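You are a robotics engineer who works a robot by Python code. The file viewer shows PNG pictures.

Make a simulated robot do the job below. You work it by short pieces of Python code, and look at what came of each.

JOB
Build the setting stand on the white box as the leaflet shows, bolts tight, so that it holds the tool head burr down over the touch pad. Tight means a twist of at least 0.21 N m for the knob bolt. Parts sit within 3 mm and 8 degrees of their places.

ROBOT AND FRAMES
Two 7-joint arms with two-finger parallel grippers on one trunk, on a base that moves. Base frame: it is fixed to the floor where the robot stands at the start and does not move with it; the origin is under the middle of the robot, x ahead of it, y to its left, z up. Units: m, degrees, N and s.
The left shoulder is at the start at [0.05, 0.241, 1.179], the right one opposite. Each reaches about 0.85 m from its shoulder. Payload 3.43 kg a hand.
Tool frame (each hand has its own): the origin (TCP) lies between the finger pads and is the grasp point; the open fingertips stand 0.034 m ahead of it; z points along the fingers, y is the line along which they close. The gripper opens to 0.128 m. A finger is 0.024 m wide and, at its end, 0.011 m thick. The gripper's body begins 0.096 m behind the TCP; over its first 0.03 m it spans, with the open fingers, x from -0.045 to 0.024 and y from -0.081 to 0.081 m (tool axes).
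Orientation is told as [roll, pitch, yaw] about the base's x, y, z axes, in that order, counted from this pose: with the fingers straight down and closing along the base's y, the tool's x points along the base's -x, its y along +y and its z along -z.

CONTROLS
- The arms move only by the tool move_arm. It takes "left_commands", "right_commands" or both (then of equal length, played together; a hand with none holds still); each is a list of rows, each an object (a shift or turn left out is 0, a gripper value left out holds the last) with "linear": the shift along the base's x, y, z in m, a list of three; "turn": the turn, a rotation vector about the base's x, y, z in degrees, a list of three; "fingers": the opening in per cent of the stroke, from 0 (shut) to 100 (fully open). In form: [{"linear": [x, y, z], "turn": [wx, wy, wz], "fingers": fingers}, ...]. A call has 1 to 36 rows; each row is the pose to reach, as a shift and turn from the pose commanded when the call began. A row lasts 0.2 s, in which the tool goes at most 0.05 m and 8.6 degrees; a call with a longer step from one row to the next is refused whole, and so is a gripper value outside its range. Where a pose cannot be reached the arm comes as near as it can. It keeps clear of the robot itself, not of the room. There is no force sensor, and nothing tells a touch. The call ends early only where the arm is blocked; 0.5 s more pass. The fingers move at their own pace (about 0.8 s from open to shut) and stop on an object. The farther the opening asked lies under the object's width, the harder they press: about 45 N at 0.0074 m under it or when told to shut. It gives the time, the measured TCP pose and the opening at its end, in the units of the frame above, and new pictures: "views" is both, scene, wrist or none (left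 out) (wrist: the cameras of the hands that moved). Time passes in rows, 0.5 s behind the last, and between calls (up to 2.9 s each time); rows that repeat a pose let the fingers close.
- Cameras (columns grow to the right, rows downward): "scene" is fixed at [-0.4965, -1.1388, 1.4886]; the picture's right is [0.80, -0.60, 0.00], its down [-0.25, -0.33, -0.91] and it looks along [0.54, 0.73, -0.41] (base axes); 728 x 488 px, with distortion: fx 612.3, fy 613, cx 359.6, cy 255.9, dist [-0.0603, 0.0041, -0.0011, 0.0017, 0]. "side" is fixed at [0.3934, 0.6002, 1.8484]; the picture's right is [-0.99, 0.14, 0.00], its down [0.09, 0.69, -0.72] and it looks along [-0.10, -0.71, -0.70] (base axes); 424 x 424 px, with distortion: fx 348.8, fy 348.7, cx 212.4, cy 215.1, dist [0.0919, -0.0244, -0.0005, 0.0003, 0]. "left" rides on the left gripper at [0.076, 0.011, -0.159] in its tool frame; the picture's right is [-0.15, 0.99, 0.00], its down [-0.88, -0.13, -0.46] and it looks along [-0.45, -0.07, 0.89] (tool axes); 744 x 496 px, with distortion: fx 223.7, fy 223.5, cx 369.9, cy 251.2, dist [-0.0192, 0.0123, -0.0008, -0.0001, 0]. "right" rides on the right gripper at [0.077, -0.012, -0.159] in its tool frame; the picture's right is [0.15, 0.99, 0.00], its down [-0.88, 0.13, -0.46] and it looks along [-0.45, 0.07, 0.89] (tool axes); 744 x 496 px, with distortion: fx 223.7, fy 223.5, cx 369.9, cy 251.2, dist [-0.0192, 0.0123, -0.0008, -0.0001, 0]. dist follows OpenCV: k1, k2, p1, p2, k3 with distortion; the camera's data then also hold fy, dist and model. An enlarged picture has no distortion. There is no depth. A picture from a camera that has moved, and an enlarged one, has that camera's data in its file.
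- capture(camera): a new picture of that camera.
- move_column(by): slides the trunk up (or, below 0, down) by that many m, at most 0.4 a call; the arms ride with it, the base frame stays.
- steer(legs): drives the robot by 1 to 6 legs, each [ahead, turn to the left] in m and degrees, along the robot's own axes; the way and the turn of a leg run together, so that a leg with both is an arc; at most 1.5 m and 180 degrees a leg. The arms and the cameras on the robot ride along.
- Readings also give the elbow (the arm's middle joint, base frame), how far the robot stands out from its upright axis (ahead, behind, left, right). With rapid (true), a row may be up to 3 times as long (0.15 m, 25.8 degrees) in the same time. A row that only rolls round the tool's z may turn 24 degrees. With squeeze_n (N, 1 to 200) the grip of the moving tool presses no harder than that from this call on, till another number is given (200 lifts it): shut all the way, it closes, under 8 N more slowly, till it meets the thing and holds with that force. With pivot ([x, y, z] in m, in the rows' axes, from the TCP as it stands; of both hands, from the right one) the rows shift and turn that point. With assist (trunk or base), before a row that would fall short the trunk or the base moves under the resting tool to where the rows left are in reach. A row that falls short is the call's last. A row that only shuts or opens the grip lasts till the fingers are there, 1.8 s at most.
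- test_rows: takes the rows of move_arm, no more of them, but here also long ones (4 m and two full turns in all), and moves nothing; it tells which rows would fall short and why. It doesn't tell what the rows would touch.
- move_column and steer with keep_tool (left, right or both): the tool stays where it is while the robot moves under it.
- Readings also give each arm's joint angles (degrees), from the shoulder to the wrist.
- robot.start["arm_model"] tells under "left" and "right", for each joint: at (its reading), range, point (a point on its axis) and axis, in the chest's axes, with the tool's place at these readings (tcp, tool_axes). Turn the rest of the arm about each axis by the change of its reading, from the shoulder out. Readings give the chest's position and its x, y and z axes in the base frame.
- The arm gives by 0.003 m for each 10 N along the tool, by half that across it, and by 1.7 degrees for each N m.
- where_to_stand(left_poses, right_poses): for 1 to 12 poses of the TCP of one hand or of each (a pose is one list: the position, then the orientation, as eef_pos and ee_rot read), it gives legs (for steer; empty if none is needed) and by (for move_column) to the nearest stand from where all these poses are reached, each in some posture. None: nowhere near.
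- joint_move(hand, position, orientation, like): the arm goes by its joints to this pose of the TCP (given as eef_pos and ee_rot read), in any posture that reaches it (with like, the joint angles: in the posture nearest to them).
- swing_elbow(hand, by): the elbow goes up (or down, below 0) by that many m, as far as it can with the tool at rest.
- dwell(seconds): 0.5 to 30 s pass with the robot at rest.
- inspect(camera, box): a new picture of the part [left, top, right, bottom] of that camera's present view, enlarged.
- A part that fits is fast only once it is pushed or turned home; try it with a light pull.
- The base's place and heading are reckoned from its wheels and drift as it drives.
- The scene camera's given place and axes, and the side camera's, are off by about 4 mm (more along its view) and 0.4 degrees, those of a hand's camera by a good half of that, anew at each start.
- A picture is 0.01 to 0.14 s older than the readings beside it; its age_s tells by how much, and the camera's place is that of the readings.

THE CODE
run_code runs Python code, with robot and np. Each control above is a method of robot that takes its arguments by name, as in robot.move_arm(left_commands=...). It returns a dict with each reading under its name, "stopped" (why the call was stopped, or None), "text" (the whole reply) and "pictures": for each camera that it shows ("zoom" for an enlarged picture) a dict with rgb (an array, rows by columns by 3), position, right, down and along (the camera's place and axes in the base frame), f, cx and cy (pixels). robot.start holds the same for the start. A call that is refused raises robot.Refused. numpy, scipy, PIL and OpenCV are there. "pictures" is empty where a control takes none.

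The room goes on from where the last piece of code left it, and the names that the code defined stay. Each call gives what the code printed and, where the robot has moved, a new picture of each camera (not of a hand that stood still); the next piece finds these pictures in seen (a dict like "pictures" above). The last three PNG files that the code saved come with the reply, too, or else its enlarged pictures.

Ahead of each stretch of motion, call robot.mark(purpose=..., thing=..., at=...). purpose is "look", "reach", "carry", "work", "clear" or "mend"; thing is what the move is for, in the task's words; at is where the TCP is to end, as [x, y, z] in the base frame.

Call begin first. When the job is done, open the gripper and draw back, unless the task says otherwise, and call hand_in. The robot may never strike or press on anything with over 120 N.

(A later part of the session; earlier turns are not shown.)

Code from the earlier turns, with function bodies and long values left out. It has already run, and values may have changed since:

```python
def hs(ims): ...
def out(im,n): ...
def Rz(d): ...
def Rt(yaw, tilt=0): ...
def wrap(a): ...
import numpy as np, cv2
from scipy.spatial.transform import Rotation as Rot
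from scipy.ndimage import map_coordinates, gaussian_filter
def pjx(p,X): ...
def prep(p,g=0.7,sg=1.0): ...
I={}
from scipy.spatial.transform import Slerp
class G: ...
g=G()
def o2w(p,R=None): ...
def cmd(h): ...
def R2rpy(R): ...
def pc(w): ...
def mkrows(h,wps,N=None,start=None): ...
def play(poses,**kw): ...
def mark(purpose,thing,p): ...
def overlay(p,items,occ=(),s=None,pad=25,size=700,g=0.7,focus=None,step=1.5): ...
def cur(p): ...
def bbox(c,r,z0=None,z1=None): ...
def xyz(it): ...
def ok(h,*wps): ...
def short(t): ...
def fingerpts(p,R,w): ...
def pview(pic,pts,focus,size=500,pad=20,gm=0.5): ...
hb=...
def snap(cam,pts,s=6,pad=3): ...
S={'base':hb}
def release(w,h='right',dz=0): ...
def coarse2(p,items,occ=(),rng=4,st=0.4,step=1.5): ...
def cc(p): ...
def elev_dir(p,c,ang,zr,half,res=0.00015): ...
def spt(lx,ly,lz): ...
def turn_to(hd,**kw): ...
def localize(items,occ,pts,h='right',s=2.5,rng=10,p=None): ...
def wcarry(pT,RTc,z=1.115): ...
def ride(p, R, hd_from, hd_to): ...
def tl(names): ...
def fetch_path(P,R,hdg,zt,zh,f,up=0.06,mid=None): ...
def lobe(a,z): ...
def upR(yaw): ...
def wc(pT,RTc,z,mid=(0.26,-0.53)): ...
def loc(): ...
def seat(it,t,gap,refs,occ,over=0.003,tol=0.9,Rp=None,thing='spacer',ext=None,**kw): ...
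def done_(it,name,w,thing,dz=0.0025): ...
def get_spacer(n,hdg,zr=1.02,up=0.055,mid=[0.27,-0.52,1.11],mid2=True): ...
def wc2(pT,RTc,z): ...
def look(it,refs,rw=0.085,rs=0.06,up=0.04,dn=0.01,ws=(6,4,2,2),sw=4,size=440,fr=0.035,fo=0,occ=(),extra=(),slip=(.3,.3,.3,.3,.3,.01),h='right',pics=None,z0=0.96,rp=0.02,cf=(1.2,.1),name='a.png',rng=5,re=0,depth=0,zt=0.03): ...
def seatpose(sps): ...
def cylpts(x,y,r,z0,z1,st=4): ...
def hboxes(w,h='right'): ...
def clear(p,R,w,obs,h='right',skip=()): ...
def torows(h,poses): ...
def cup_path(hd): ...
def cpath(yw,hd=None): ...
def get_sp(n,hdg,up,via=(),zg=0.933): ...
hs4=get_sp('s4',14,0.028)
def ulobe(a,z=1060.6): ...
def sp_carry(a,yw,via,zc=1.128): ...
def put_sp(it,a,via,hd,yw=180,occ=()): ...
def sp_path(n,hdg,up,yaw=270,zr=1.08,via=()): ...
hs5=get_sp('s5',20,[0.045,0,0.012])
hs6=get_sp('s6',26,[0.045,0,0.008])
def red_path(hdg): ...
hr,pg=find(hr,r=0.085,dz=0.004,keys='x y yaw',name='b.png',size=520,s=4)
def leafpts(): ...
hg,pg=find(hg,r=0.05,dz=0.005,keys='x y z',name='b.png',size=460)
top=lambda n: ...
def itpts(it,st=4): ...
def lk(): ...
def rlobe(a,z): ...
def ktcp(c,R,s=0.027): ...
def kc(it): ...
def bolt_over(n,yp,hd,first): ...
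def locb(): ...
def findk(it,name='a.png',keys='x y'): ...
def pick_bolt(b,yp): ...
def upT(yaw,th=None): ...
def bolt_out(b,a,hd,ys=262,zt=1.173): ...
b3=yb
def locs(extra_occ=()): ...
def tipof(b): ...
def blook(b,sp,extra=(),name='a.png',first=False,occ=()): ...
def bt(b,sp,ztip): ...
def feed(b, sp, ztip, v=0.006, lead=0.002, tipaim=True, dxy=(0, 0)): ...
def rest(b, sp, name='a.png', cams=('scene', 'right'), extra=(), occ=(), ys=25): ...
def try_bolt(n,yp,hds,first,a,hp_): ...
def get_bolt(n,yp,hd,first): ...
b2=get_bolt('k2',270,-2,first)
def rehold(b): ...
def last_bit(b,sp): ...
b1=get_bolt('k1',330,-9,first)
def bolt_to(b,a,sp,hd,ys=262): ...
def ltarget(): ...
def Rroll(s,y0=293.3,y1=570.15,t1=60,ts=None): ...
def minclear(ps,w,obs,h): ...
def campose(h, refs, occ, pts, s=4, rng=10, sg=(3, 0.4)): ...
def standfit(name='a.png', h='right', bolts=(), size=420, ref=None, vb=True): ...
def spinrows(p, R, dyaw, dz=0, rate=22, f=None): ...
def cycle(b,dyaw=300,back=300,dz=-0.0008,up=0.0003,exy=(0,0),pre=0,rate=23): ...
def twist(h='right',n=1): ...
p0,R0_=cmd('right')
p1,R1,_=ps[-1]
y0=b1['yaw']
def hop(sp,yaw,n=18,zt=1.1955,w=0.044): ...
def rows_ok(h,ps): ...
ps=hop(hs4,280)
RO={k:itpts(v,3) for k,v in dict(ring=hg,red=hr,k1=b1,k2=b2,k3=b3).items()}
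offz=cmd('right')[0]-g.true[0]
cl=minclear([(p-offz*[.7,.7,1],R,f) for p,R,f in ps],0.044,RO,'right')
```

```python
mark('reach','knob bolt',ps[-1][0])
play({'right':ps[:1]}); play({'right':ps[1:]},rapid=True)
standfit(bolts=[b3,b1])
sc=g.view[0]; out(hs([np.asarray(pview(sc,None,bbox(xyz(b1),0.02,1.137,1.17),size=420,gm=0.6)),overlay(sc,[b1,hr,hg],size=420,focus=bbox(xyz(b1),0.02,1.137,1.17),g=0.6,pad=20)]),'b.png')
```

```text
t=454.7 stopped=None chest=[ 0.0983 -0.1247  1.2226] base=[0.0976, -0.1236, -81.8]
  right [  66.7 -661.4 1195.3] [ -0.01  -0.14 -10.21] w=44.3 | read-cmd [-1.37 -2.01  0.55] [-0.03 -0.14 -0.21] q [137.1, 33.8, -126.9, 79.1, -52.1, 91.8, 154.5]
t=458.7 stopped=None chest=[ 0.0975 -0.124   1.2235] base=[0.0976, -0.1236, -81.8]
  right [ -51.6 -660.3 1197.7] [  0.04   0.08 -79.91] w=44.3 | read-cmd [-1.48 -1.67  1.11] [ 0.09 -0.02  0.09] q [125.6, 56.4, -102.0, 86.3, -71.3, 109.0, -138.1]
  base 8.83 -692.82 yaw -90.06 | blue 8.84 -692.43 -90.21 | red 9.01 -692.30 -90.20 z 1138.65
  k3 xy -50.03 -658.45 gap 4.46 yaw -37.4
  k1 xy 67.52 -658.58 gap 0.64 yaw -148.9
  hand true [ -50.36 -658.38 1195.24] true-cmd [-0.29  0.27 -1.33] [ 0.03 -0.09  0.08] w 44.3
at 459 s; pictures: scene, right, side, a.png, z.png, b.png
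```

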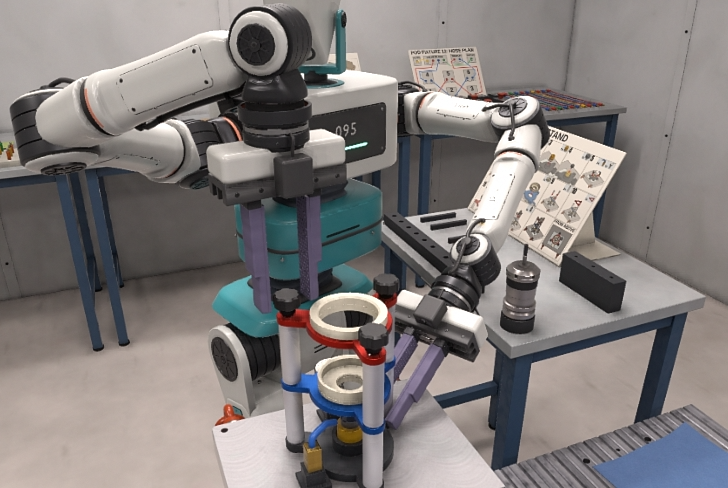

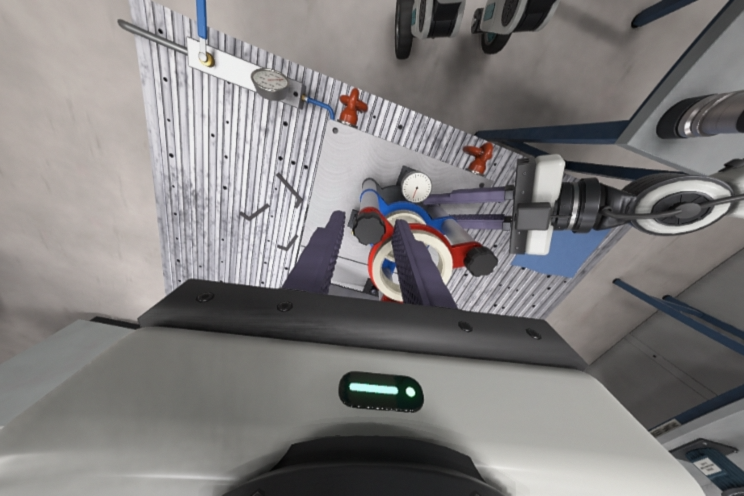

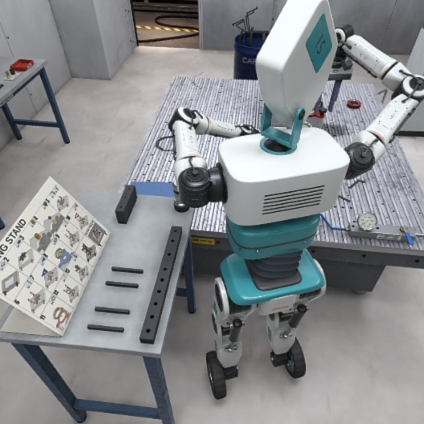

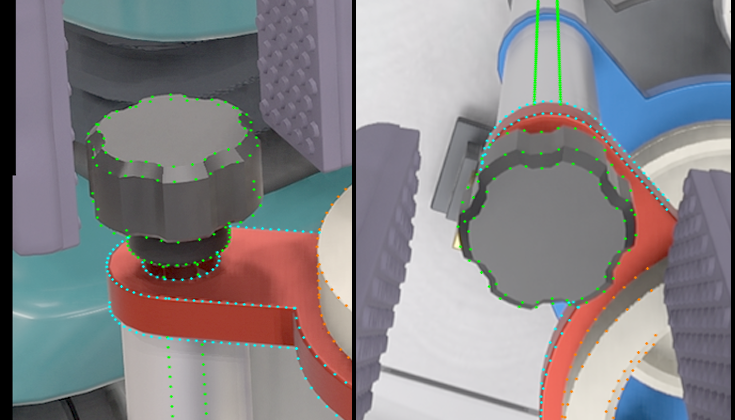

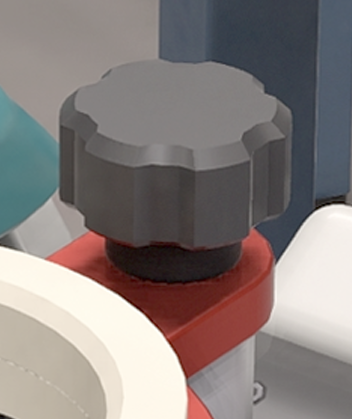

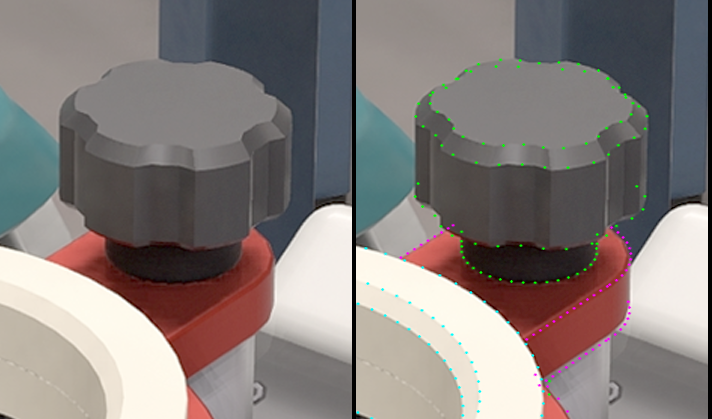

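```python
def first_stroke(b,dy=300):
    p0,R0_=cmd('right'); e=np.array([b['x'],b['y'],1195.3])/1000-g.true[0]; p1_=p0+e; print('corr',e*1000); mark('work','knob bolt',p1_)
    ps=([(p1_,R0_,None)] if np.abs(e).max()>0.0005 else []); p1_=p1_ if ps else p0
    ps+=[(p1_,R0_,0)]+spinrows(p1_-[0,0,0.0005],R0_,-dy,dz=-0.0008,rate=23)
    play({'right':ps}); b['yaw']=float(wrap(b['yaw']-dy)); b['z']-=dy/360; b['turned']=dy; standfit(bolts=[b])
first_stroke(b3)
```

```text
corr [ 0.3383 -0.073   0.0611]
t=462.7 stopped=None chest=[ 0.0977 -0.1238  1.2234] base=[0.0976, -0.1236, -81.8]
  right [ -52.  -660.  1197.3] [  0.     0.16 -20.21] w=28.2 | read-cmd [-1.96 -1.37  2.01] [ 0.06  0.15 -0.21] q [144.9, 50.5, -131.8, 86.4, -58.8, 96.9, 156.6]
  base 8.77 -692.85 yaw -89.97 | blue 8.80 -692.51 -90.17 | red 9.08 -691.66 -90.19 z 1138.65
  k3 xy -49.95 -658.22 gap 3.92 yaw 22.3
  hand true [ -50.09 -658.09 1194.94] true-cmd [-0.01  0.56 -0.33] [-0.11  0.03 -0.16] w 28.2
at 463 s; pictures: scene, right, side, a.png
```

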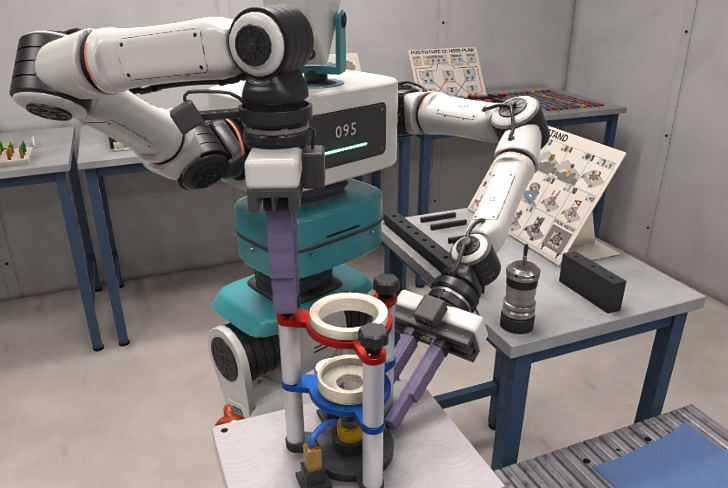

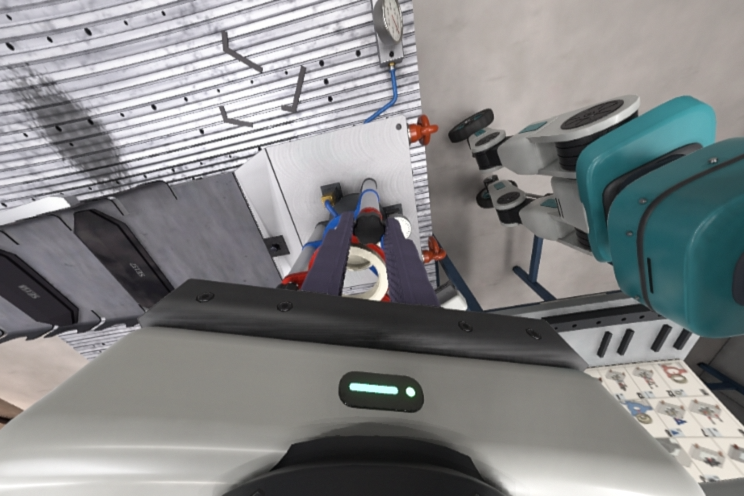

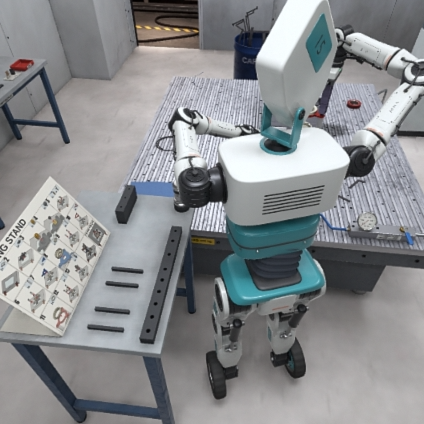

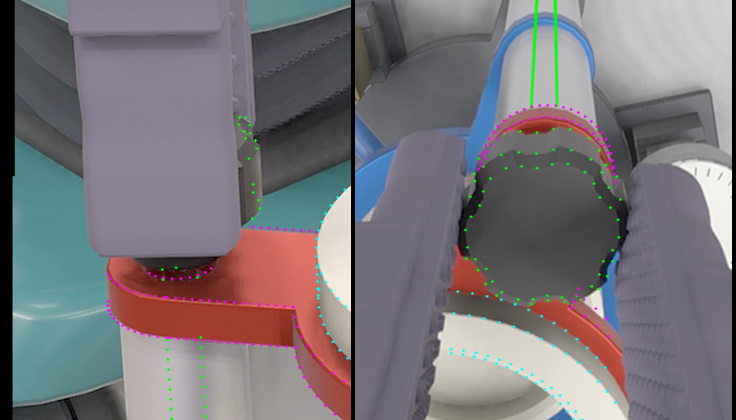

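```python
cycle(b3,up=0.0007); standfit(bolts=[b3])
```

```text
t=470.7 stopped=None chest=[ 0.0975 -0.1245  1.2249] base=[0.0976, -0.1236, -81.8]
  right [ -51.9 -660.  1197. ] [  0.    -0.04 -20.11] w=28.1 | read-cmd [-1.86 -1.35  1.81] [-0.01 -0.04 -0.11] q [143.6, 51.5, -129.6, 86.7, -60.0, 97.6, 157.2]
  base 8.76 -692.86 yaw -89.97 | blue 8.80 -692.52 -90.18 | red 9.09 -691.57 -90.22 z 1138.65
  k3 xy -49.83 -658.29 gap 2.67 yaw 82.0
  hand true [ -50.09 -658.14 1194.77] true-cmd [-0.01  0.51 -0.4 ] [-0.18 -0.16 -0.19] w 28.1
at 471 s; pictures: scene, side, a.png
```

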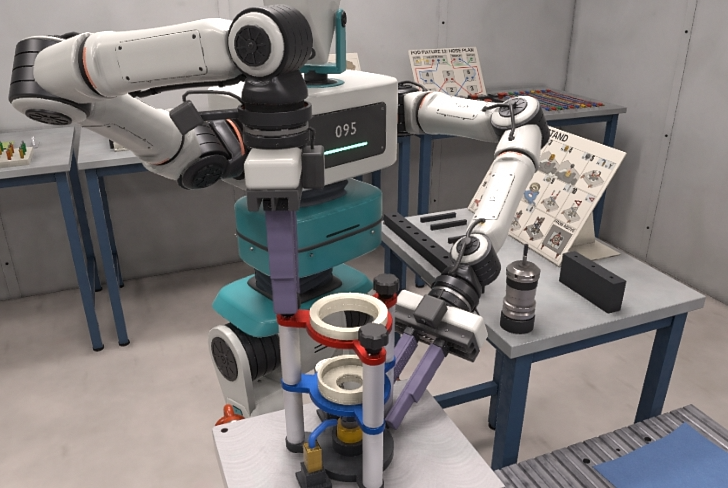

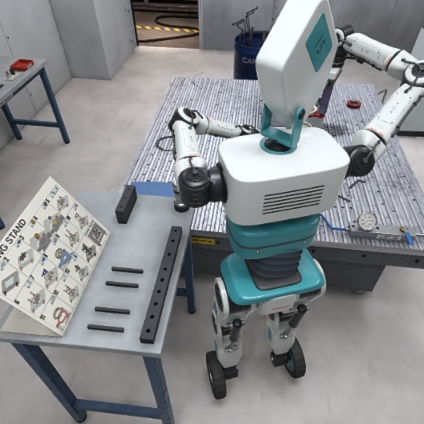

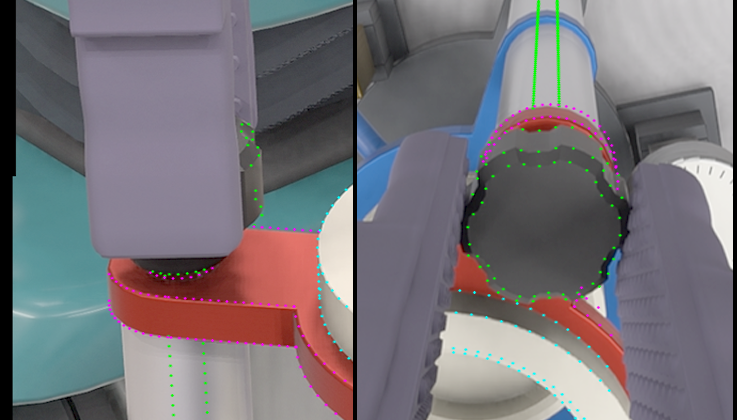

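```python
tw0=[]
for k in range(3):
    y0=b3['yaw']; cycle(b3,up=0.0005,dz=-0.0008 if k<2 else -0.0006); yp=b3['yaw']; standfit(bolts=[b3]); print('lag',round((b3['yaw']-yp)%60,1),'twist',round(twist(),2))
    assert abs(hb['x']-8.7)<0.7 and abs(hb['y']+692.7)<0.7 and g.true[0][2]>1.1925
print(b3['turned'])
```

```text
t=478.5 stopped=None chest=[ 0.0977 -0.1241  1.2218] base=[0.0976, -0.1236, -81.8]
  right [ -51.2 -659.5 1196.4] [  0.1   -0.14 -20.11] w=28.1 | read-cmd [-1.15 -0.87  1.51] [ 0.05 -0.17 -0.11] q [143.9, 51.2, -129.9, 86.5, -59.7, 97.7, 157.0]
  base 8.77 -692.86 yaw -89.97 | blue 8.80 -692.53 -90.17 | red 9.10 -691.57 -90.23 z 1138.65
  k3 xy -49.92 -658.30 gap 2.15 yaw 141.4
  hand true [ -50.21 -658.04 1194.25] true-cmd [-0.13  0.62 -0.62] [-0.11 -0.21 -0.21] w 28.1
lag 59.5 twist -0.21
t=486.5 stopped=None chest=[ 0.0986 -0.1239  1.2241] base=[0.0976, -0.1236, -81.8]
  right [ -50.8 -659.7 1196.1] [ -0.1   -0.14 -20.21] w=28.1 | read-cmd [-0.69 -1.08  1.51] [-0.14 -0.1  -0.21] q [143.2, 51.6, -129.0, 86.7, -60.3, 97.9, 157.4]
  base 8.77 -692.86 yaw -89.97 | blue 8.79 -692.54 -90.17 | red 9.10 -691.56 -90.23 z 1138.65
  k3 xy -49.88 -658.30 gap 0.99 yaw -159.1
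  hand true [ -49.83 -658.27 1193.95] true-cmd [ 0.25  0.38 -0.62] [-0.16 -0.16 -0.31] w 28.1
lag 59.5 twist -0.31
t=494.1 stopped=None chest=[ 0.0986 -0.124   1.2245] base=[0.0976, -0.1236, -81.8]
  right [ -50.5 -661.5 1195.9] [ -0.2   -0.14 -18.81] w=28.6 | read-cmd [-0.39 -2.85  1.41] [-0.24 -0.07  1.19] q [142.7, 51.9, -128.2, 87.0, -60.8, 98.0, 156.5]
  base 8.76 -692.85 yaw -89.97 | blue 8.76 -692.56 -90.16 | red 9.00 -691.62 -90.23 z 1138.65
  k3 xy -49.86 -658.42 gap 0.32 yaw -85.4
  hand true [ -48.99 -658.5  1193.5 ] true-cmd [ 1.09  0.15 -0.97] [-0.35 -0.09  1.13] w 28.6
lag 13.7 twist 1.13
1500
at 494 s; pictures: scene, side, a.png
```

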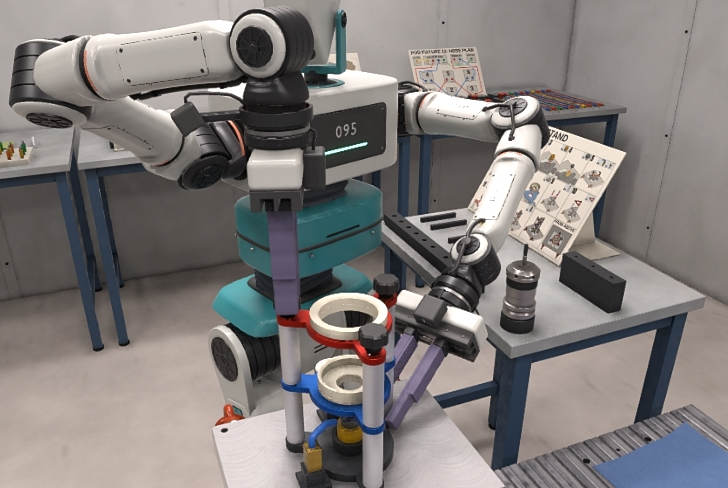

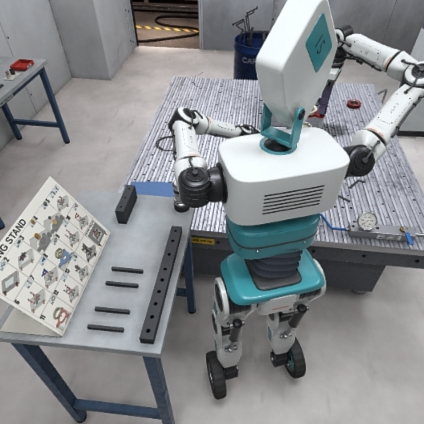

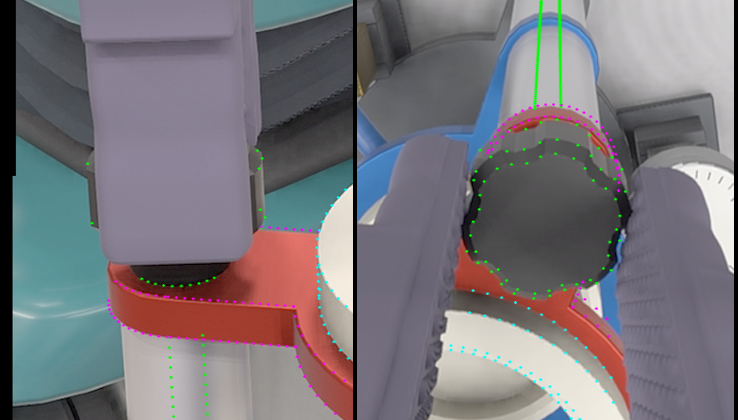

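```python
g.true=(g.true[0]-np.array([0.001,0,0]),g.true[1])
ps=hop(hs5,274); o,t=rows_ok('right',ps+spinrows(ps[-1][0],ps[-1][1],-300)); assert o,t
RO={k:itpts(v,3) for k,v in dict(ring=hg,red=hr,k1=b1,k2=b2,k3=b3).items()}
offz=cmd('right')[0]-g.true[0]
cl=minclear([(p-offz*[.7,.7,1],R,f) for p,R,f in ps],0.044,RO,'right'); print([c[0] for c in cl]); assert min(c[0] for c in cl[1:])>4
mark('reach','knob bolt',ps[-1][0])
play({'right':ps[:1]}); play({'right':ps[1:]},rapid=True)
standfit(bolts=[b2,b3,b1])
```

```text
[6.9, 6.9, 8.9, 15.4, 15.8, 15.3, 15.5, 16.5, 27.6, 27.9, 13.8, 12.5, 12.7, 13.7, 14.5, 13.4, 7.7, 7.0, 7.0]
t=494.8 stopped=None chest=[ 0.0985 -0.1238  1.2245] base=[0.0976, -0.1235, -81.8]
  right [ -51.7 -659.7 1195.6] [ -0.1   -0.14 -19.81] w=44.3 | read-cmd [-1.62 -1.08  1.11] [-0.14 -0.1   0.19] q [142.8, 52.0, -128.3, 87.1, -60.8, 98.0, 157.4]
t=498.8 stopped=None chest=[ 0.0972 -0.1238  1.222 ] base=[0.0976, -0.1236, -81.8]
  right [   7.3 -762.1 1196.5] [  0.04  -0.22 -85.61] w=44.3 | read-cmd [-1.36 -1.25  0.07] [-0.21 -0.05  0.39] q [117.4, 33.7, -102.9, 48.8, -74.6, 106.7, -148.3]
  base 8.78 -692.85 yaw -89.92 | blue 8.80 -692.45 -90.22 | red 8.75 -692.50 -90.46 z 1138.65
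  k2 xy 8.53 -760.55 gap 4.63 yaw 21.0
  k3 xy -50.03 -658.56 gap 0.53 yaw -85.8
  k1 xy 67.54 -658.78 gap 0.65 yaw -149.4
  hand true [   7.45 -760.68 1195.29] true-cmd [-1.22  0.16 -1.18] [-0.21  0.03  0.12] w 44.3
at 499 s; pictures: scene, right, side, a.png
```

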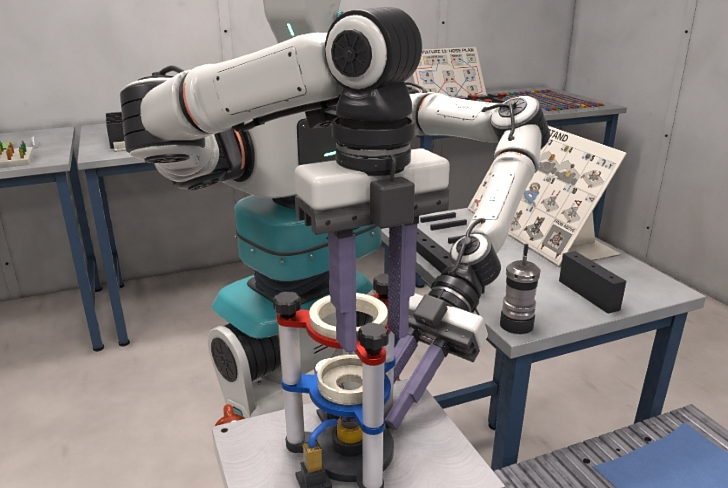

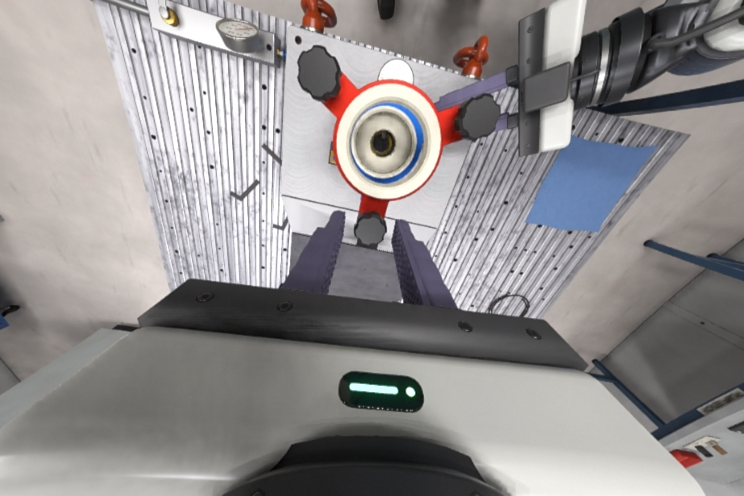

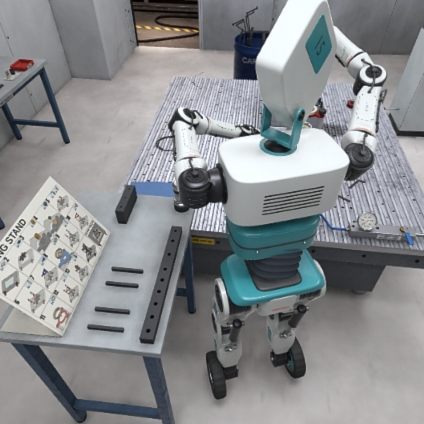

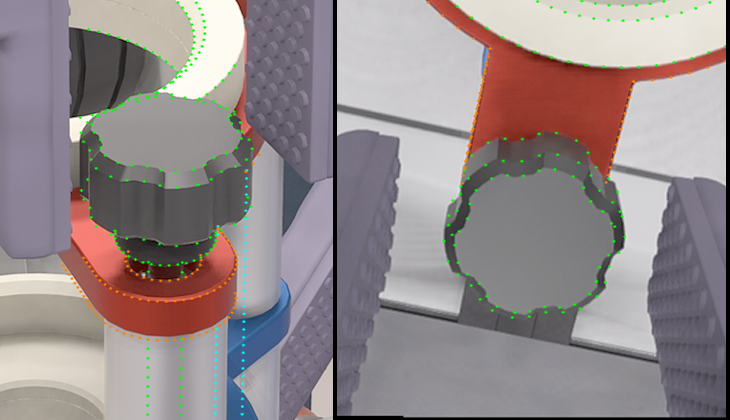

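```python
first_stroke(b2); print('twist',round(twist(),2))
for k in range(4):
    dzc=float(np.clip(1.1940-g.true[0][2],-0.0006,0.0006))
    cycle(b2,up=0.0008+dzc,dz=-0.0008 if k<3 else -0.0006); yp=b2['yaw']; standfit(bolts=[b2]); print('lag',round((b2['yaw']-yp)%60,1),'twist',round(twist(),2))
    assert abs(hb['x']-8.7)<0.8 and abs(hb['y']+692.7)<0.8 and g.true[0][2]>1.1922
    assert b2['z']-hr['z']-8<4.6-b2['turned']/360+0.6 or k==3
```

```text
corr [1.0803 0.1322 0.0117]
t=503.0 stopped=None chest=[ 0.0979 -0.1235  1.2232] base=[0.0976, -0.1236, -81.8]
  right [   7.6 -762.5 1196.1] [ -0.19   0.06 -26.31] w=28.2 | read-cmd [-2.13 -1.82  0.96] [-0.15  0.14 -0.31] q [125.2, 30.5, -124.2, 48.9, -58.5, 99.5, 149.1]
  base 8.80 -692.86 yaw -89.95 | blue 8.79 -692.78 -90.19 | red 8.91 -692.48 -90.19 z 1138.65
  k2 xy 8.72 -760.62 gap 3.77 yaw 80.7
  hand true [   8.78 -760.58 1194.4 ] true-cmd [-0.97  0.13 -0.78] [-0.02 -0.02  0.01] w 28.2
twist 0.01
t=510.8 stopped=None chest=[ 0.0978 -0.1242  1.2249] base=[0.0976, -0.1236, -81.8]
  right [   7.9 -762.1 1195.9] [  0.01   0.06 -26.01] w=28.4 | read-cmd [-1.81 -1.44  1.16] [ 0.03  0.05 -0.01] q [124.9, 30.9, -123.1, 49.3, -59.4, 99.7, 149.4]
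  base 8.84 -692.89 yaw -89.92 | blue 8.83 -692.82 -90.16 | red 8.91 -692.52 -90.12 z 1138.65
  k2 xy 8.65 -760.62 gap 3.23 yaw 140.4
  hand true [   8.96 -760.7  1193.48] true-cmd [-0.8   0.01 -1.3 ] [ 0.03 -0.06  0.04] w 28.4
lag 59.7 twist 0.04
t=518.8 stopped=None chest=[ 0.098  -0.1243  1.2214] base=[0.0976, -0.1236, -81.8]
  right [   7.3 -761.6 1195.6] [ -0.19   0.06 -26.21] w=28.4 | read-cmd [-2.45 -0.87  0.34] [-0.15  0.14 -0.21] q [125.0, 30.9, -123.0, 49.4, -59.6, 99.8, 149.7]
  base 8.84 -692.90 yaw -89.90 | blue 8.83 -692.82 -90.13 | red 8.93 -692.55 -90.11 z 1138.65
  k2 xy 8.45 -760.57 gap 3.29 yaw -160.6
  hand true [   8.35 -760.29 1193.65] true-cmd [-1.4   0.43 -1.66] [-0.13  0.07 -0.24] w 28.4
lag 59.0 twist -0.24
Traceback (most recent call last):
  File "code179", line 6, in <module>
    assert b2['z']-hr['z']-8<4.6-b2['turned']/360+0.6 or k==3
           ^^^^^^^^^^^^^^^^^^^^^^^^^^^^^^^^^^^^^^^^^^^^^^^^^^
AssertionError
at 519 s; pictures: scene, right, side, a.png
```

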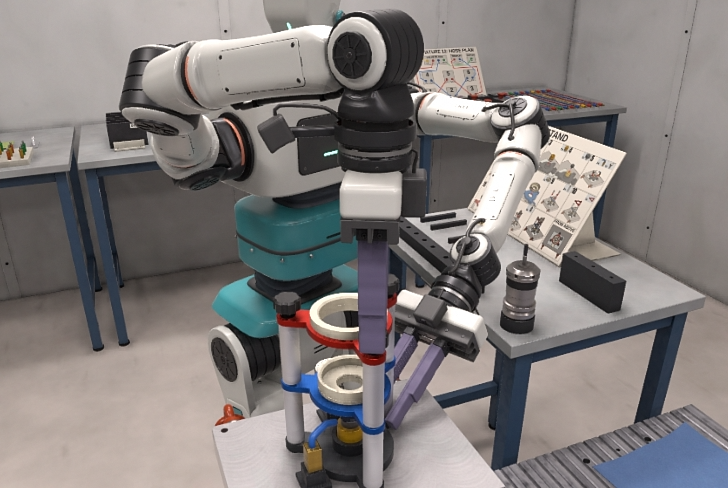

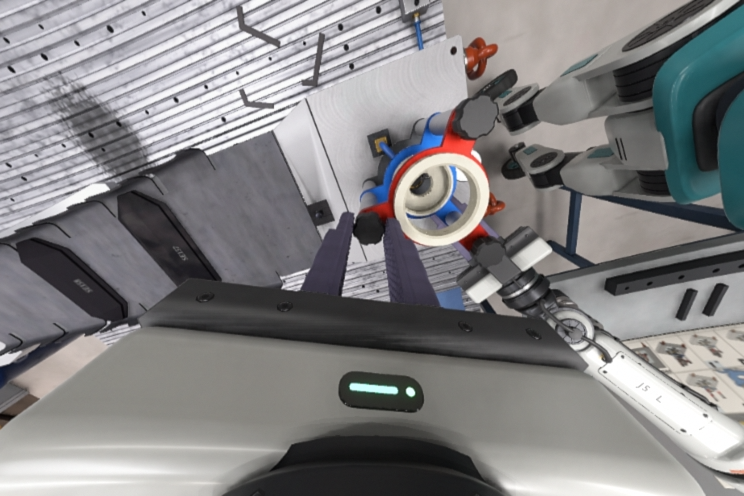

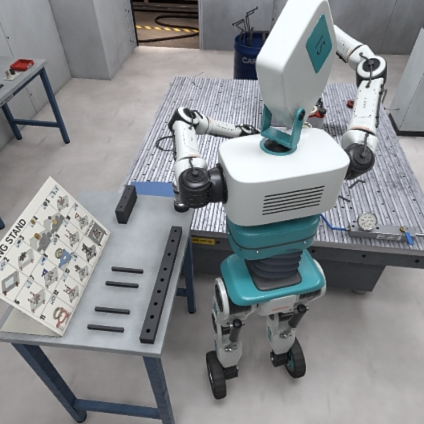

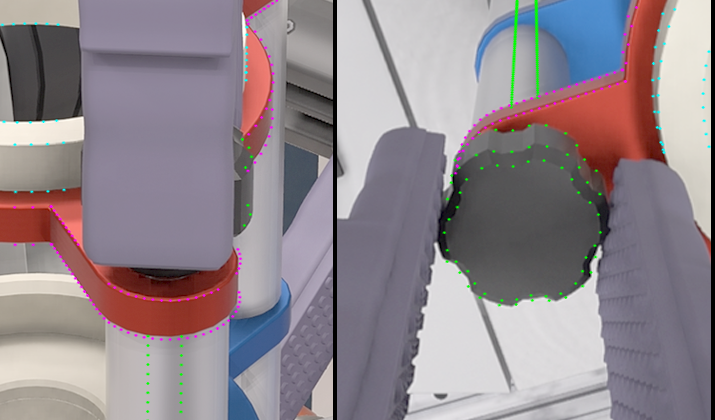

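```python
def collar_gap(b,sp,show=True):
    sc=cur(g.view[0]); G=prep(g.view[0]); c=np.array([sp['x'],sp['y']])/1000; d=sc['position'][:2]-c; a0=np.arctan2(d[1],d[0]); a=a0+np.radians(np.arange(-40,41,4))
    gs=np.arange(-1,5.5,0.05); pr=[]
    for gp in gs:
        uv=pjx(sc,np.c_[c[0]+0.0088*np.cos(a),c[1]+0.0088*np.sin(a),np.full(len(a),(1146.65+gp)/1000)])
        pr.append(np.mean(map_coordinates(G[0]-G[1],[uv[:,1],uv[:,0]],order=1)))
    pr=np.array(pr); dd=-np.gradient(gaussian_filter(pr,2)); print('collar edge at gap %.2f'%gs[dd.argmax()],pr[::10].round(0))
collar_gap(b2,hs5); collar_gap(b3,hs4); collar_gap(b1,hs6)
out(np.asarray(pview(g.view[0],None,bbox(xyz(hs5)+[0,0,0.086],0.014,1.14,1.155),size=500,gm=0.5)),'a.png')
```

```text
collar edge at gap 2.15 [55. 54. 52. 49. 45. 37. 23.  8.  5.  6.  7.  8.  8.]
collar edge at gap 0.20 [56. 52. 38. 15.  5.  5.  6.  6.  6.  7.  7.  9.  9.]
collar edge at gap 0.50 [26. 25. 24. 17. 10.  8.  8.  8.  8.  8.  9.  9. 11.]
at 519 s; pictures: z.png, a.png
```

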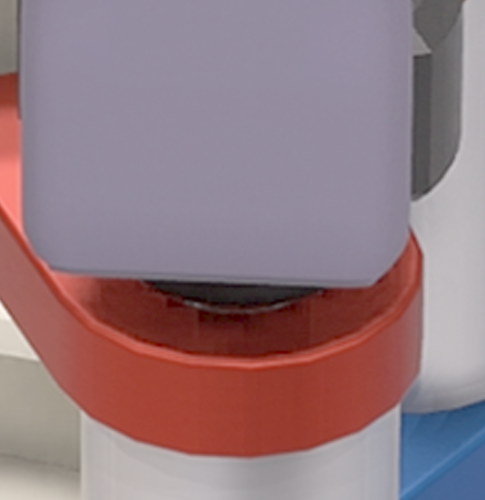

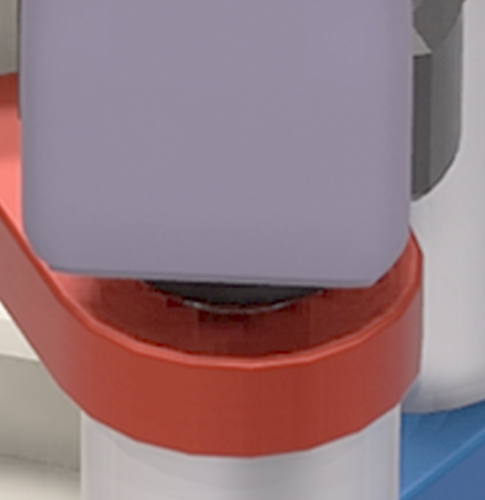

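```python
b2['z']=1146.65+2.15
for k in range(2):
    cycle(b2,up=0.0008,dz=-0.0008 if k<1 else -0.0006); yp=b2['yaw']; z_=b2['z']; standfit(bolts=[b2]); b2['z']=z_; collar_gap(b2,hs5); print('lag',round((b2['yaw']-yp)%60,1),'twist',round(twist(),2))
    assert abs(hb['x']-8.7)<0.8 and abs(hb['y']+692.7)<0.8 and g.true[0][2]>1.1922
```

```text
t=526.8 stopped=None chest=[ 0.0986 -0.125   1.225 ] base=[0.0976, -0.1236, -81.8]
  right [   8.4 -762.  1196.7] [ -0.19   0.06 -26.11] w=28.3 | read-cmd [-1.32 -1.33  1.44] [-0.15  0.14 -0.11] q [125.0, 30.8, -123.2, 49.3, -59.4, 99.6, 149.5]
  base 8.88 -692.94 yaw -89.85 | blue 8.85 -692.84 -90.07 | red 8.97 -692.58 -90.07 z 1138.65
  k2 xy 8.72 -760.64 gap 1.81 yaw -100.0
  hand true [   8.74 -760.49 1194.2 ] true-cmd [-1.02  0.22 -1.11] [-0.09  0.05 -0.13] w 28.3
collar edge at gap 1.30 [53. 52. 48. 40. 30. 12.  4.  4.  5.  6.  6.  7.  8.]
lag 0.7 twist -0.13
t=535.3 stopped=None chest=[ 0.0985 -0.1234  1.2226] base=[0.0976, -0.1236, -81.8]
  right [   9.3 -762.8 1196.9] [ -0.19  -0.24 -25.51] w=28.3 | read-cmd [-0.44 -2.05  1.44] [-0.28 -0.13  0.49] q [124.9, 30.8, -122.9, 49.2, -59.4, 99.6, 148.9]
  base 8.89 -692.94 yaw -89.83 | blue 8.87 -692.85 -90.06 | red 8.96 -692.56 -90.06 z 1138.65
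  k2 xy 8.95 -760.64 gap 0.52 yaw -19.3
  hand true [   9.93 -761.11 1194.29] true-cmd [ 0.18 -0.39 -1.22] [-0.19 -0.23  0.55] w 28.3
collar edge at gap 0.60 [53. 50. 44. 27.  8.  4.  4.  5.  5.  6.  6.  7.  8.]
lag 20.6 twist 0.55
at 535 s; pictures: scene, side, a.png
```

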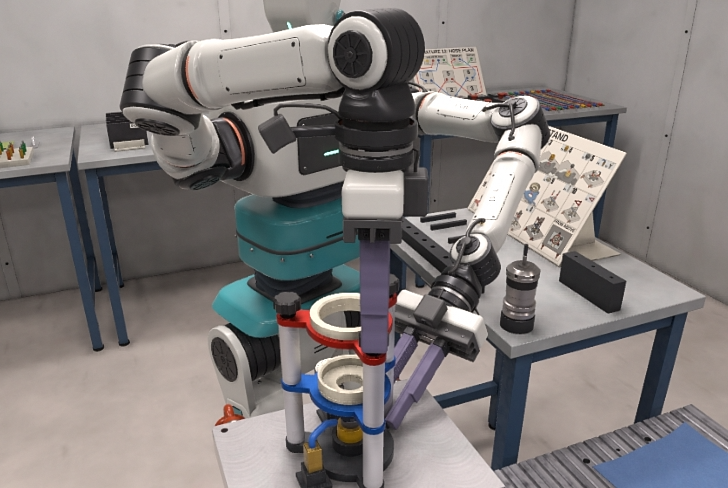

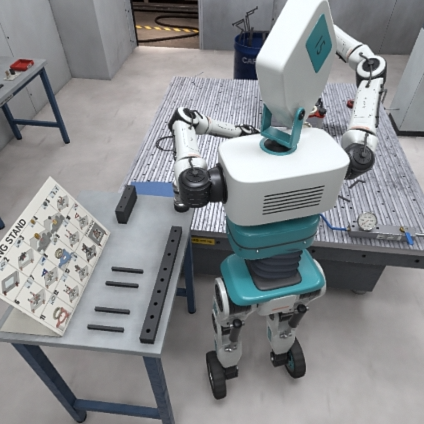

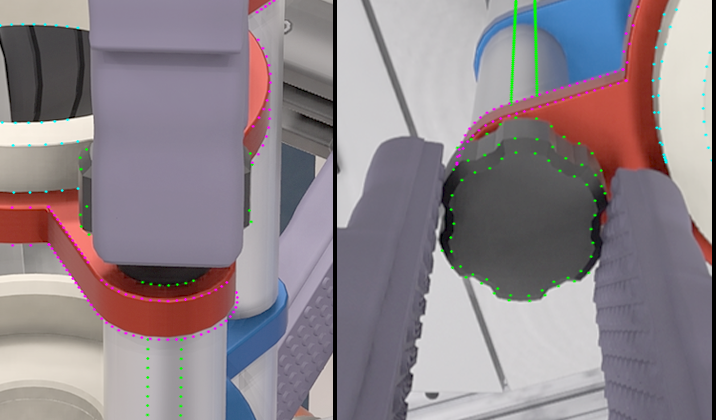

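```python
for b in g.inb: b['z']=1147.2
TT=np.array([I['tool']['x'],I['tool']['y'],924.8])/1000
BETA=235; RG=Rt(BETA-180,-80); SG=0.012
PG=TT-SG*RG[:,2]
def Rmix(R0,R1,s,roll):
    # from R0 to R1 with the given roll (deg) about the tool axis
    Rb=R1@Rz(-roll); return Slerp([0,1],Rot.from_matrix([R0,Rb]))(s).as_matrix()@Rz(roll*s)
def Rmix2(R0,R1,s,sr,roll):
    Rb=R1@Rz(-roll); return Slerp([0,1],Rot.from_matrix([R0,Rb]))(s).as_matrix()@Rz(roll*sr)
pl0,Rl0=cmd('left')
PRE=PG-0.03*RG[:,2]+[0,0,0.06]
def lpath(roll): return [dict(p=pl0-0.05*Rl0[:,2],R=Rl0,v=0.03,r=0.015),dict(p=[0.20,-0.575,1.08],R=Rmix2(Rl0,RG,0.05,0.2,roll),r=0.04,f=pc(0.085)),dict(p=[0.31,-0.50,1.115],R=Rmix2(Rl0,RG,0.25,0.55,roll),r=0.05),dict(p=[0.44,-0.405,1.10],R=Rmix2(Rl0,RG,0.6,0.9,roll),r=0.05),dict(p=[PRE[0]-0.01,PRE[1]-0.012,1.05],R=Rmix2(Rl0,RG,0.9,1,roll),r=0.03),dict(p=PRE,R=RG,v=0.03)]
ALL={k:itpts(v) for k,v in S.items()}; ALL.update({b['n']:itpts(b,3) for b in g.inb})
ALL['box']=np.array([[x,y,0.9594] for x in np.arange(-0.142,0.152,0.004) for y in np.arange(-0.811,-0.583,0.004)]+[[x,y,0.975] for x in np.arange(0.07,0.14,0.005) for y in np.arange(-0.584,-0.515,0.005)])
TAB={k:itpts(I[k]) for k in('tool','holder','rack','brack')}; TAB['leaf']=leafpts(); TAB['table']=np.array([[x,y,0.864 if y>-0.03 else 0.8495] for x in np.arange(0.433,0.8,0.008) for y in np.arange(-0.432,0.1,0.008)])
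for roll in(180,-180):
    w=lpath(roll); o,t,n=ok('left',*w,dict(p=PG,r=.001),dict(p=PG+[0,0,0.05])); print(roll,o,n,'' if o else short(t)[:200])
    if o:
        ps=mkrows('left',w); print(len(ps),minclear(ps[:6],0.042,ALL,'left'),minclear(ps[6:],0.085,{**ALL,**TAB},'left'))
print(clear(PG,RG,0.085,TAB,'left'))
```

```text
180 True 30 
27 [(7.1, 'base', 'f-'), (14.9, 's1', 'f-'), (29.4, 'box', 'f-'), (33.3, 'box', 'f-'), (43.0, 'box', 'f-'), (58.9, 'box', 'f-')] [(63.8, 'box', 'f-'), (77.5, 'box', 'f-'), (89.2, 'box', 'f-'), (102.5, 'box', 'f-'), (115.1, 'tool', 'body'), (104.6, 'tool', 'body'), (97.4, 'tool', 'body'), (89.3, 'tool', 'body'), (77.8, 'tool', 'body'), (62.5, 'tool', 'body'), (48.4, 'tool', 'body'), (37.7, 'tool', 'body'), (35.5, 'tool', 'body'), (45.0, 'tool', 'body'), (57.1, 'tool', 'body'), (63.9, 'tool', 'f-u'), (49.8, 'tool', 'f-u'), (37.4, 'tool', 'f-'), (36.1, 'tool', 'f-'), (17.1, 'tool', 'f-'), (12.2, 'tool', 'f+')]
-180 False 32 row 17, 18, 19, 20, 21, 22, 23, 24, 25, 26, 27, 28, 29, 30, 31, 32 (row 17: joint 3, 7 at its end; short by 0.006 m and 2.0 degrees
{'tool': (13.1, 'f+'), 'holder': (34.2, 'f+'), 'rack': (20.3, 'body'), 'brack': (30.9, 'body'), 'leaf': (69.4, 'wrist'), 'table': (49.7, 'body')}
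at 535 s; pictures: scene, side
```

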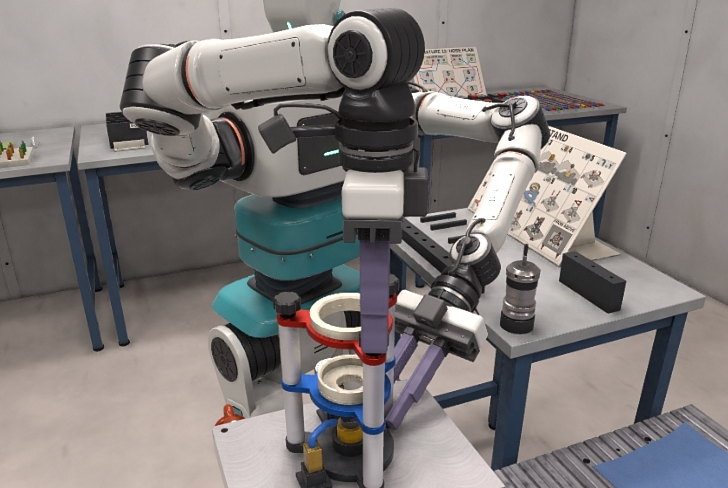

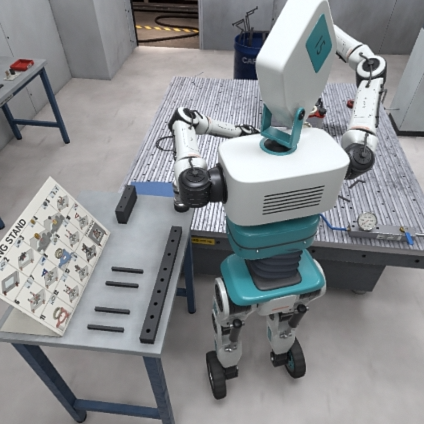

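```python
PRE=PG-0.045*RG[:,2]+[0,0,0.06]
HO=np.array([0.26,-0.535,1.085]); RF=Rt(BETA-10,100); PH=HO-SG*RF[:,2]
def fpath(pg,Rg,RF,PH,roll=-180): return [dict(p=pg+[0,0,0.036],R=Rg,v=0.012,r=0.006),dict(p=pg+[-0.015,-0.012,0.12],R=Rmix2(Rg,RF,0.05,0.05,roll),r=0.04,v=0.035),dict(p=[0.385,-0.44,1.085],R=Rmix2(Rg,RF,0.5,0.5,roll),r=0.05,v=0.04),dict(p=PH,R=RF,v=0.04)]
# the left chain in one test, thinned out
ps=mkrows('left',lpath(180)+[dict(p=PG,r=.001)]+fpath(PG,RG,RF,PH)); ix=np.linspace(0,len(ps)-1,36).round().astype(int)
print(len(ps),rows_ok('left',[ps[i] for i in ix]))
pf=mkrows('left',fpath(PG,RG,RF,PH),start=(PG,RG)); T2={k:v for k,v in TAB.items() if k!='tool'}
print([c[0] for c in minclear(pf,0.055,{**ALL,**T2},'left')])
RR=Rt(275,18); ftop=HO+[0,0,0.044]
def rgrip(ftop,R): return ftop+[0,0,0.0042]-0.034*R[:,2]-0.004*R[:,0]
PRG=rgrip(ftop,RR); RS=Rt(262,18); cS=xyz(hg)*[1,1,0]
p0,R0_=cmd('right')
w=[dict(p=p0+[0,0,0.035],r=0.006),dict(p=[0.06,-0.71,1.25],R=Rt(90,5)),dict(p=[0.13,-0.64,1.26],R=Rt(200,12)),dict(p=PRG+[0,0,0.05],R=RR,r=.001),dict(p=PRG,r=.001),dict(p=PRG+[-0.05,-0.04,0.10]),dict(p=rgrip(cS+[0.1,0.07,1.172+0.145],RS),R=RS),dict(p=rgrip(cS+[0,0,1.172+0.145],RS),R=RS,r=.001),dict(p=rgrip(cS+[0,0,1.16],RS),r=.001)]
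o,t,n=ok('right',*w); print(o,n,t[:300],PRG)
```

```text
60 (True, 'every row is in reach')
[30.2, 33.5, 40.2, 58.5, 85.5, 106.0, 110.2, 114.7, 117.3, 110.4, 105.9, 104.1, 104.4, 106.3, 110.0, 116.3, 121.4, 121.3, 118.7, 116.7, 116.2, 117.6, 121.4, 111.3, 100.7, 91.1, 82.9, 77.0, 76.6, 79.7, 81.5, 82.4]
True 54 every row is in reach [ 0.2594 -0.5283  1.1668]
at 535 s; pictures: scene, side
```

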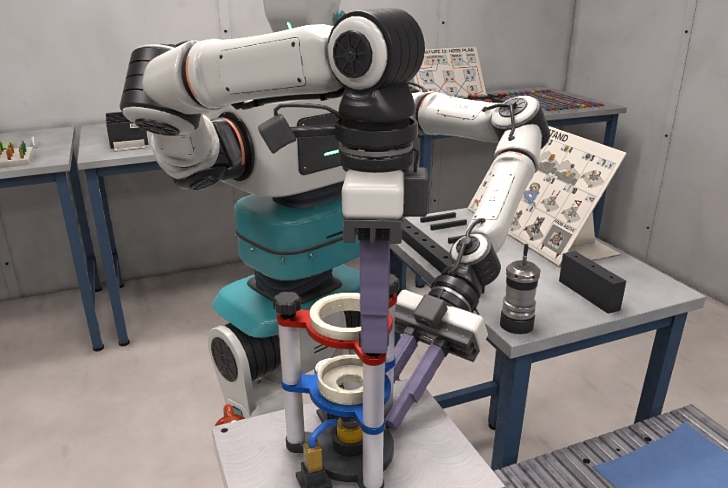

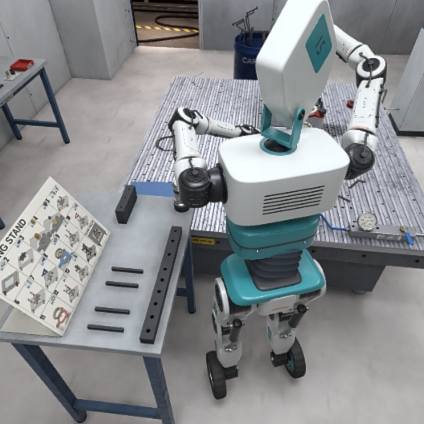

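```python
pr0,Rr0=cmd('right'); pl0,Rl0=cmd('left')
mark('clear','knob bolt and base plate',pr0+[0,0,0.035])
play({'right':[(pr0,Rr0,pc(0.046)),(pr0,Rr0,None)],'left':[(pl0,Rl0,None),(pl0,Rl0,pc(0.042))]})
assert g.last['left_width']>0.038 and g.last['right_width']>0.042
psl=mkrows('left',lpath(180))
psr=mkrows('right',[dict(p=pr0+[0,0,0.035],r=0.006,v=0.02),dict(p=[0.045,-0.725,1.25],R=Rt(60,4)),dict(p=[0.085,-0.68,1.26],R=Rt(140,8))],N=len(psl)); print(len(psl),len(psr))
if len(psr)>len(psl): psl=mkrows('left',lpath(180),N=len(psr))
t=robot.test_rows(left_commands=torows('left',psl),right_commands=torows('right',psr))['text']; print(t); assert 'every row' in t
mark('reach','tool head',PG)
play({'left':psl,'right':psr}); print('left elbow',o2w(np.array(g.last['left_elbow'])))
TREF=[I['tool'],I['holder']]
pl,Rl,ql=campose('left',TREF+[I['rack'],I['table']],[],np.vstack([bbox(TT,0.07,0.85,1.03),bbox(PRE,0.05)]),s=3)
sc=snap('scene',np.vstack([bbox(TT,0.06,0.85,1.03),bbox(PRE,0.05)]),6); fp=fingerpts(pl,Rl,g.last['left_width'])
out(hs([overlay(ql,TREF,size=520,g=0.7),np.asarray(pview(sc,fp,np.vstack([bbox(TT,0.06,0.85,1.03),bbox(PRE,0.05)]),size=520,gm=0.7))]),'a.png')
```

```text
t=536.6 stopped=None chest=[ 0.0986 -0.1232  1.2226] base=[0.0976, -0.1236, -81.8]
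  right [   8.2 -761.2 1195.3] [ -0.09  -0.24 -26.01] w=46.2 | read-cmd [-1.52 -0.45 -0.16] [-0.19 -0.18 -0.01] q [125.0, 30.9, -122.9, 49.5, -59.4, 99.5, 149.6]
  left [  81.  -651.8  991.5] [   0.06  -59.77 -149.87] w=41.7 | read-cmd [-1.28 -0.01  2.1 ] [ 0.09 -0.21  0.04] q [96.4, -1.7, -121.4, 75.2, 1.7, 8.7, 99.4]
27 27
every row is in reach
t=542.5 stopped=None chest=[ 0.0975 -0.1246  1.226 ] base=[0.0976, -0.1236, -81.8]
  left [ 517.8 -325.5  995.9] [-0.73 79.99 54.16] w=85.4 | read-cmd [0.54 0.51 1.2 ] [-0.06 -0.11 -0.12] q [95.7, 107.0, -133.6, 117.4, 1.5, 42.3, -127.9]
  right [  84.2 -680.8 1260.6] [ -0.12  -8.16 140.19] w=46.2 | read-cmd [-0.82 -0.81  0.58] [0.19 0.05 0.17] q [127.5, 20.6, -113.3, 49.0, -58.5, 114.7, -3.5]
left elbow [0.6178 0.1142 1.203 ]
fit n=288 med=0.46 inl=0.82 cam.tx=-0.90(1.29) cam.ty=3.83(0.88) cam.tz=-2.91(0.48) cam.ax=0.16(0.20) cam.ay=-0.04(0.29) cam.az=0.06(0.23)
  true [ 521.09 -321.51  994.88] true-cmd [3.87 4.46 0.18] [-0.08 -0.04 -0.51]
at 542 s; pictures: scene, right, left, side, z.png, a.png
```

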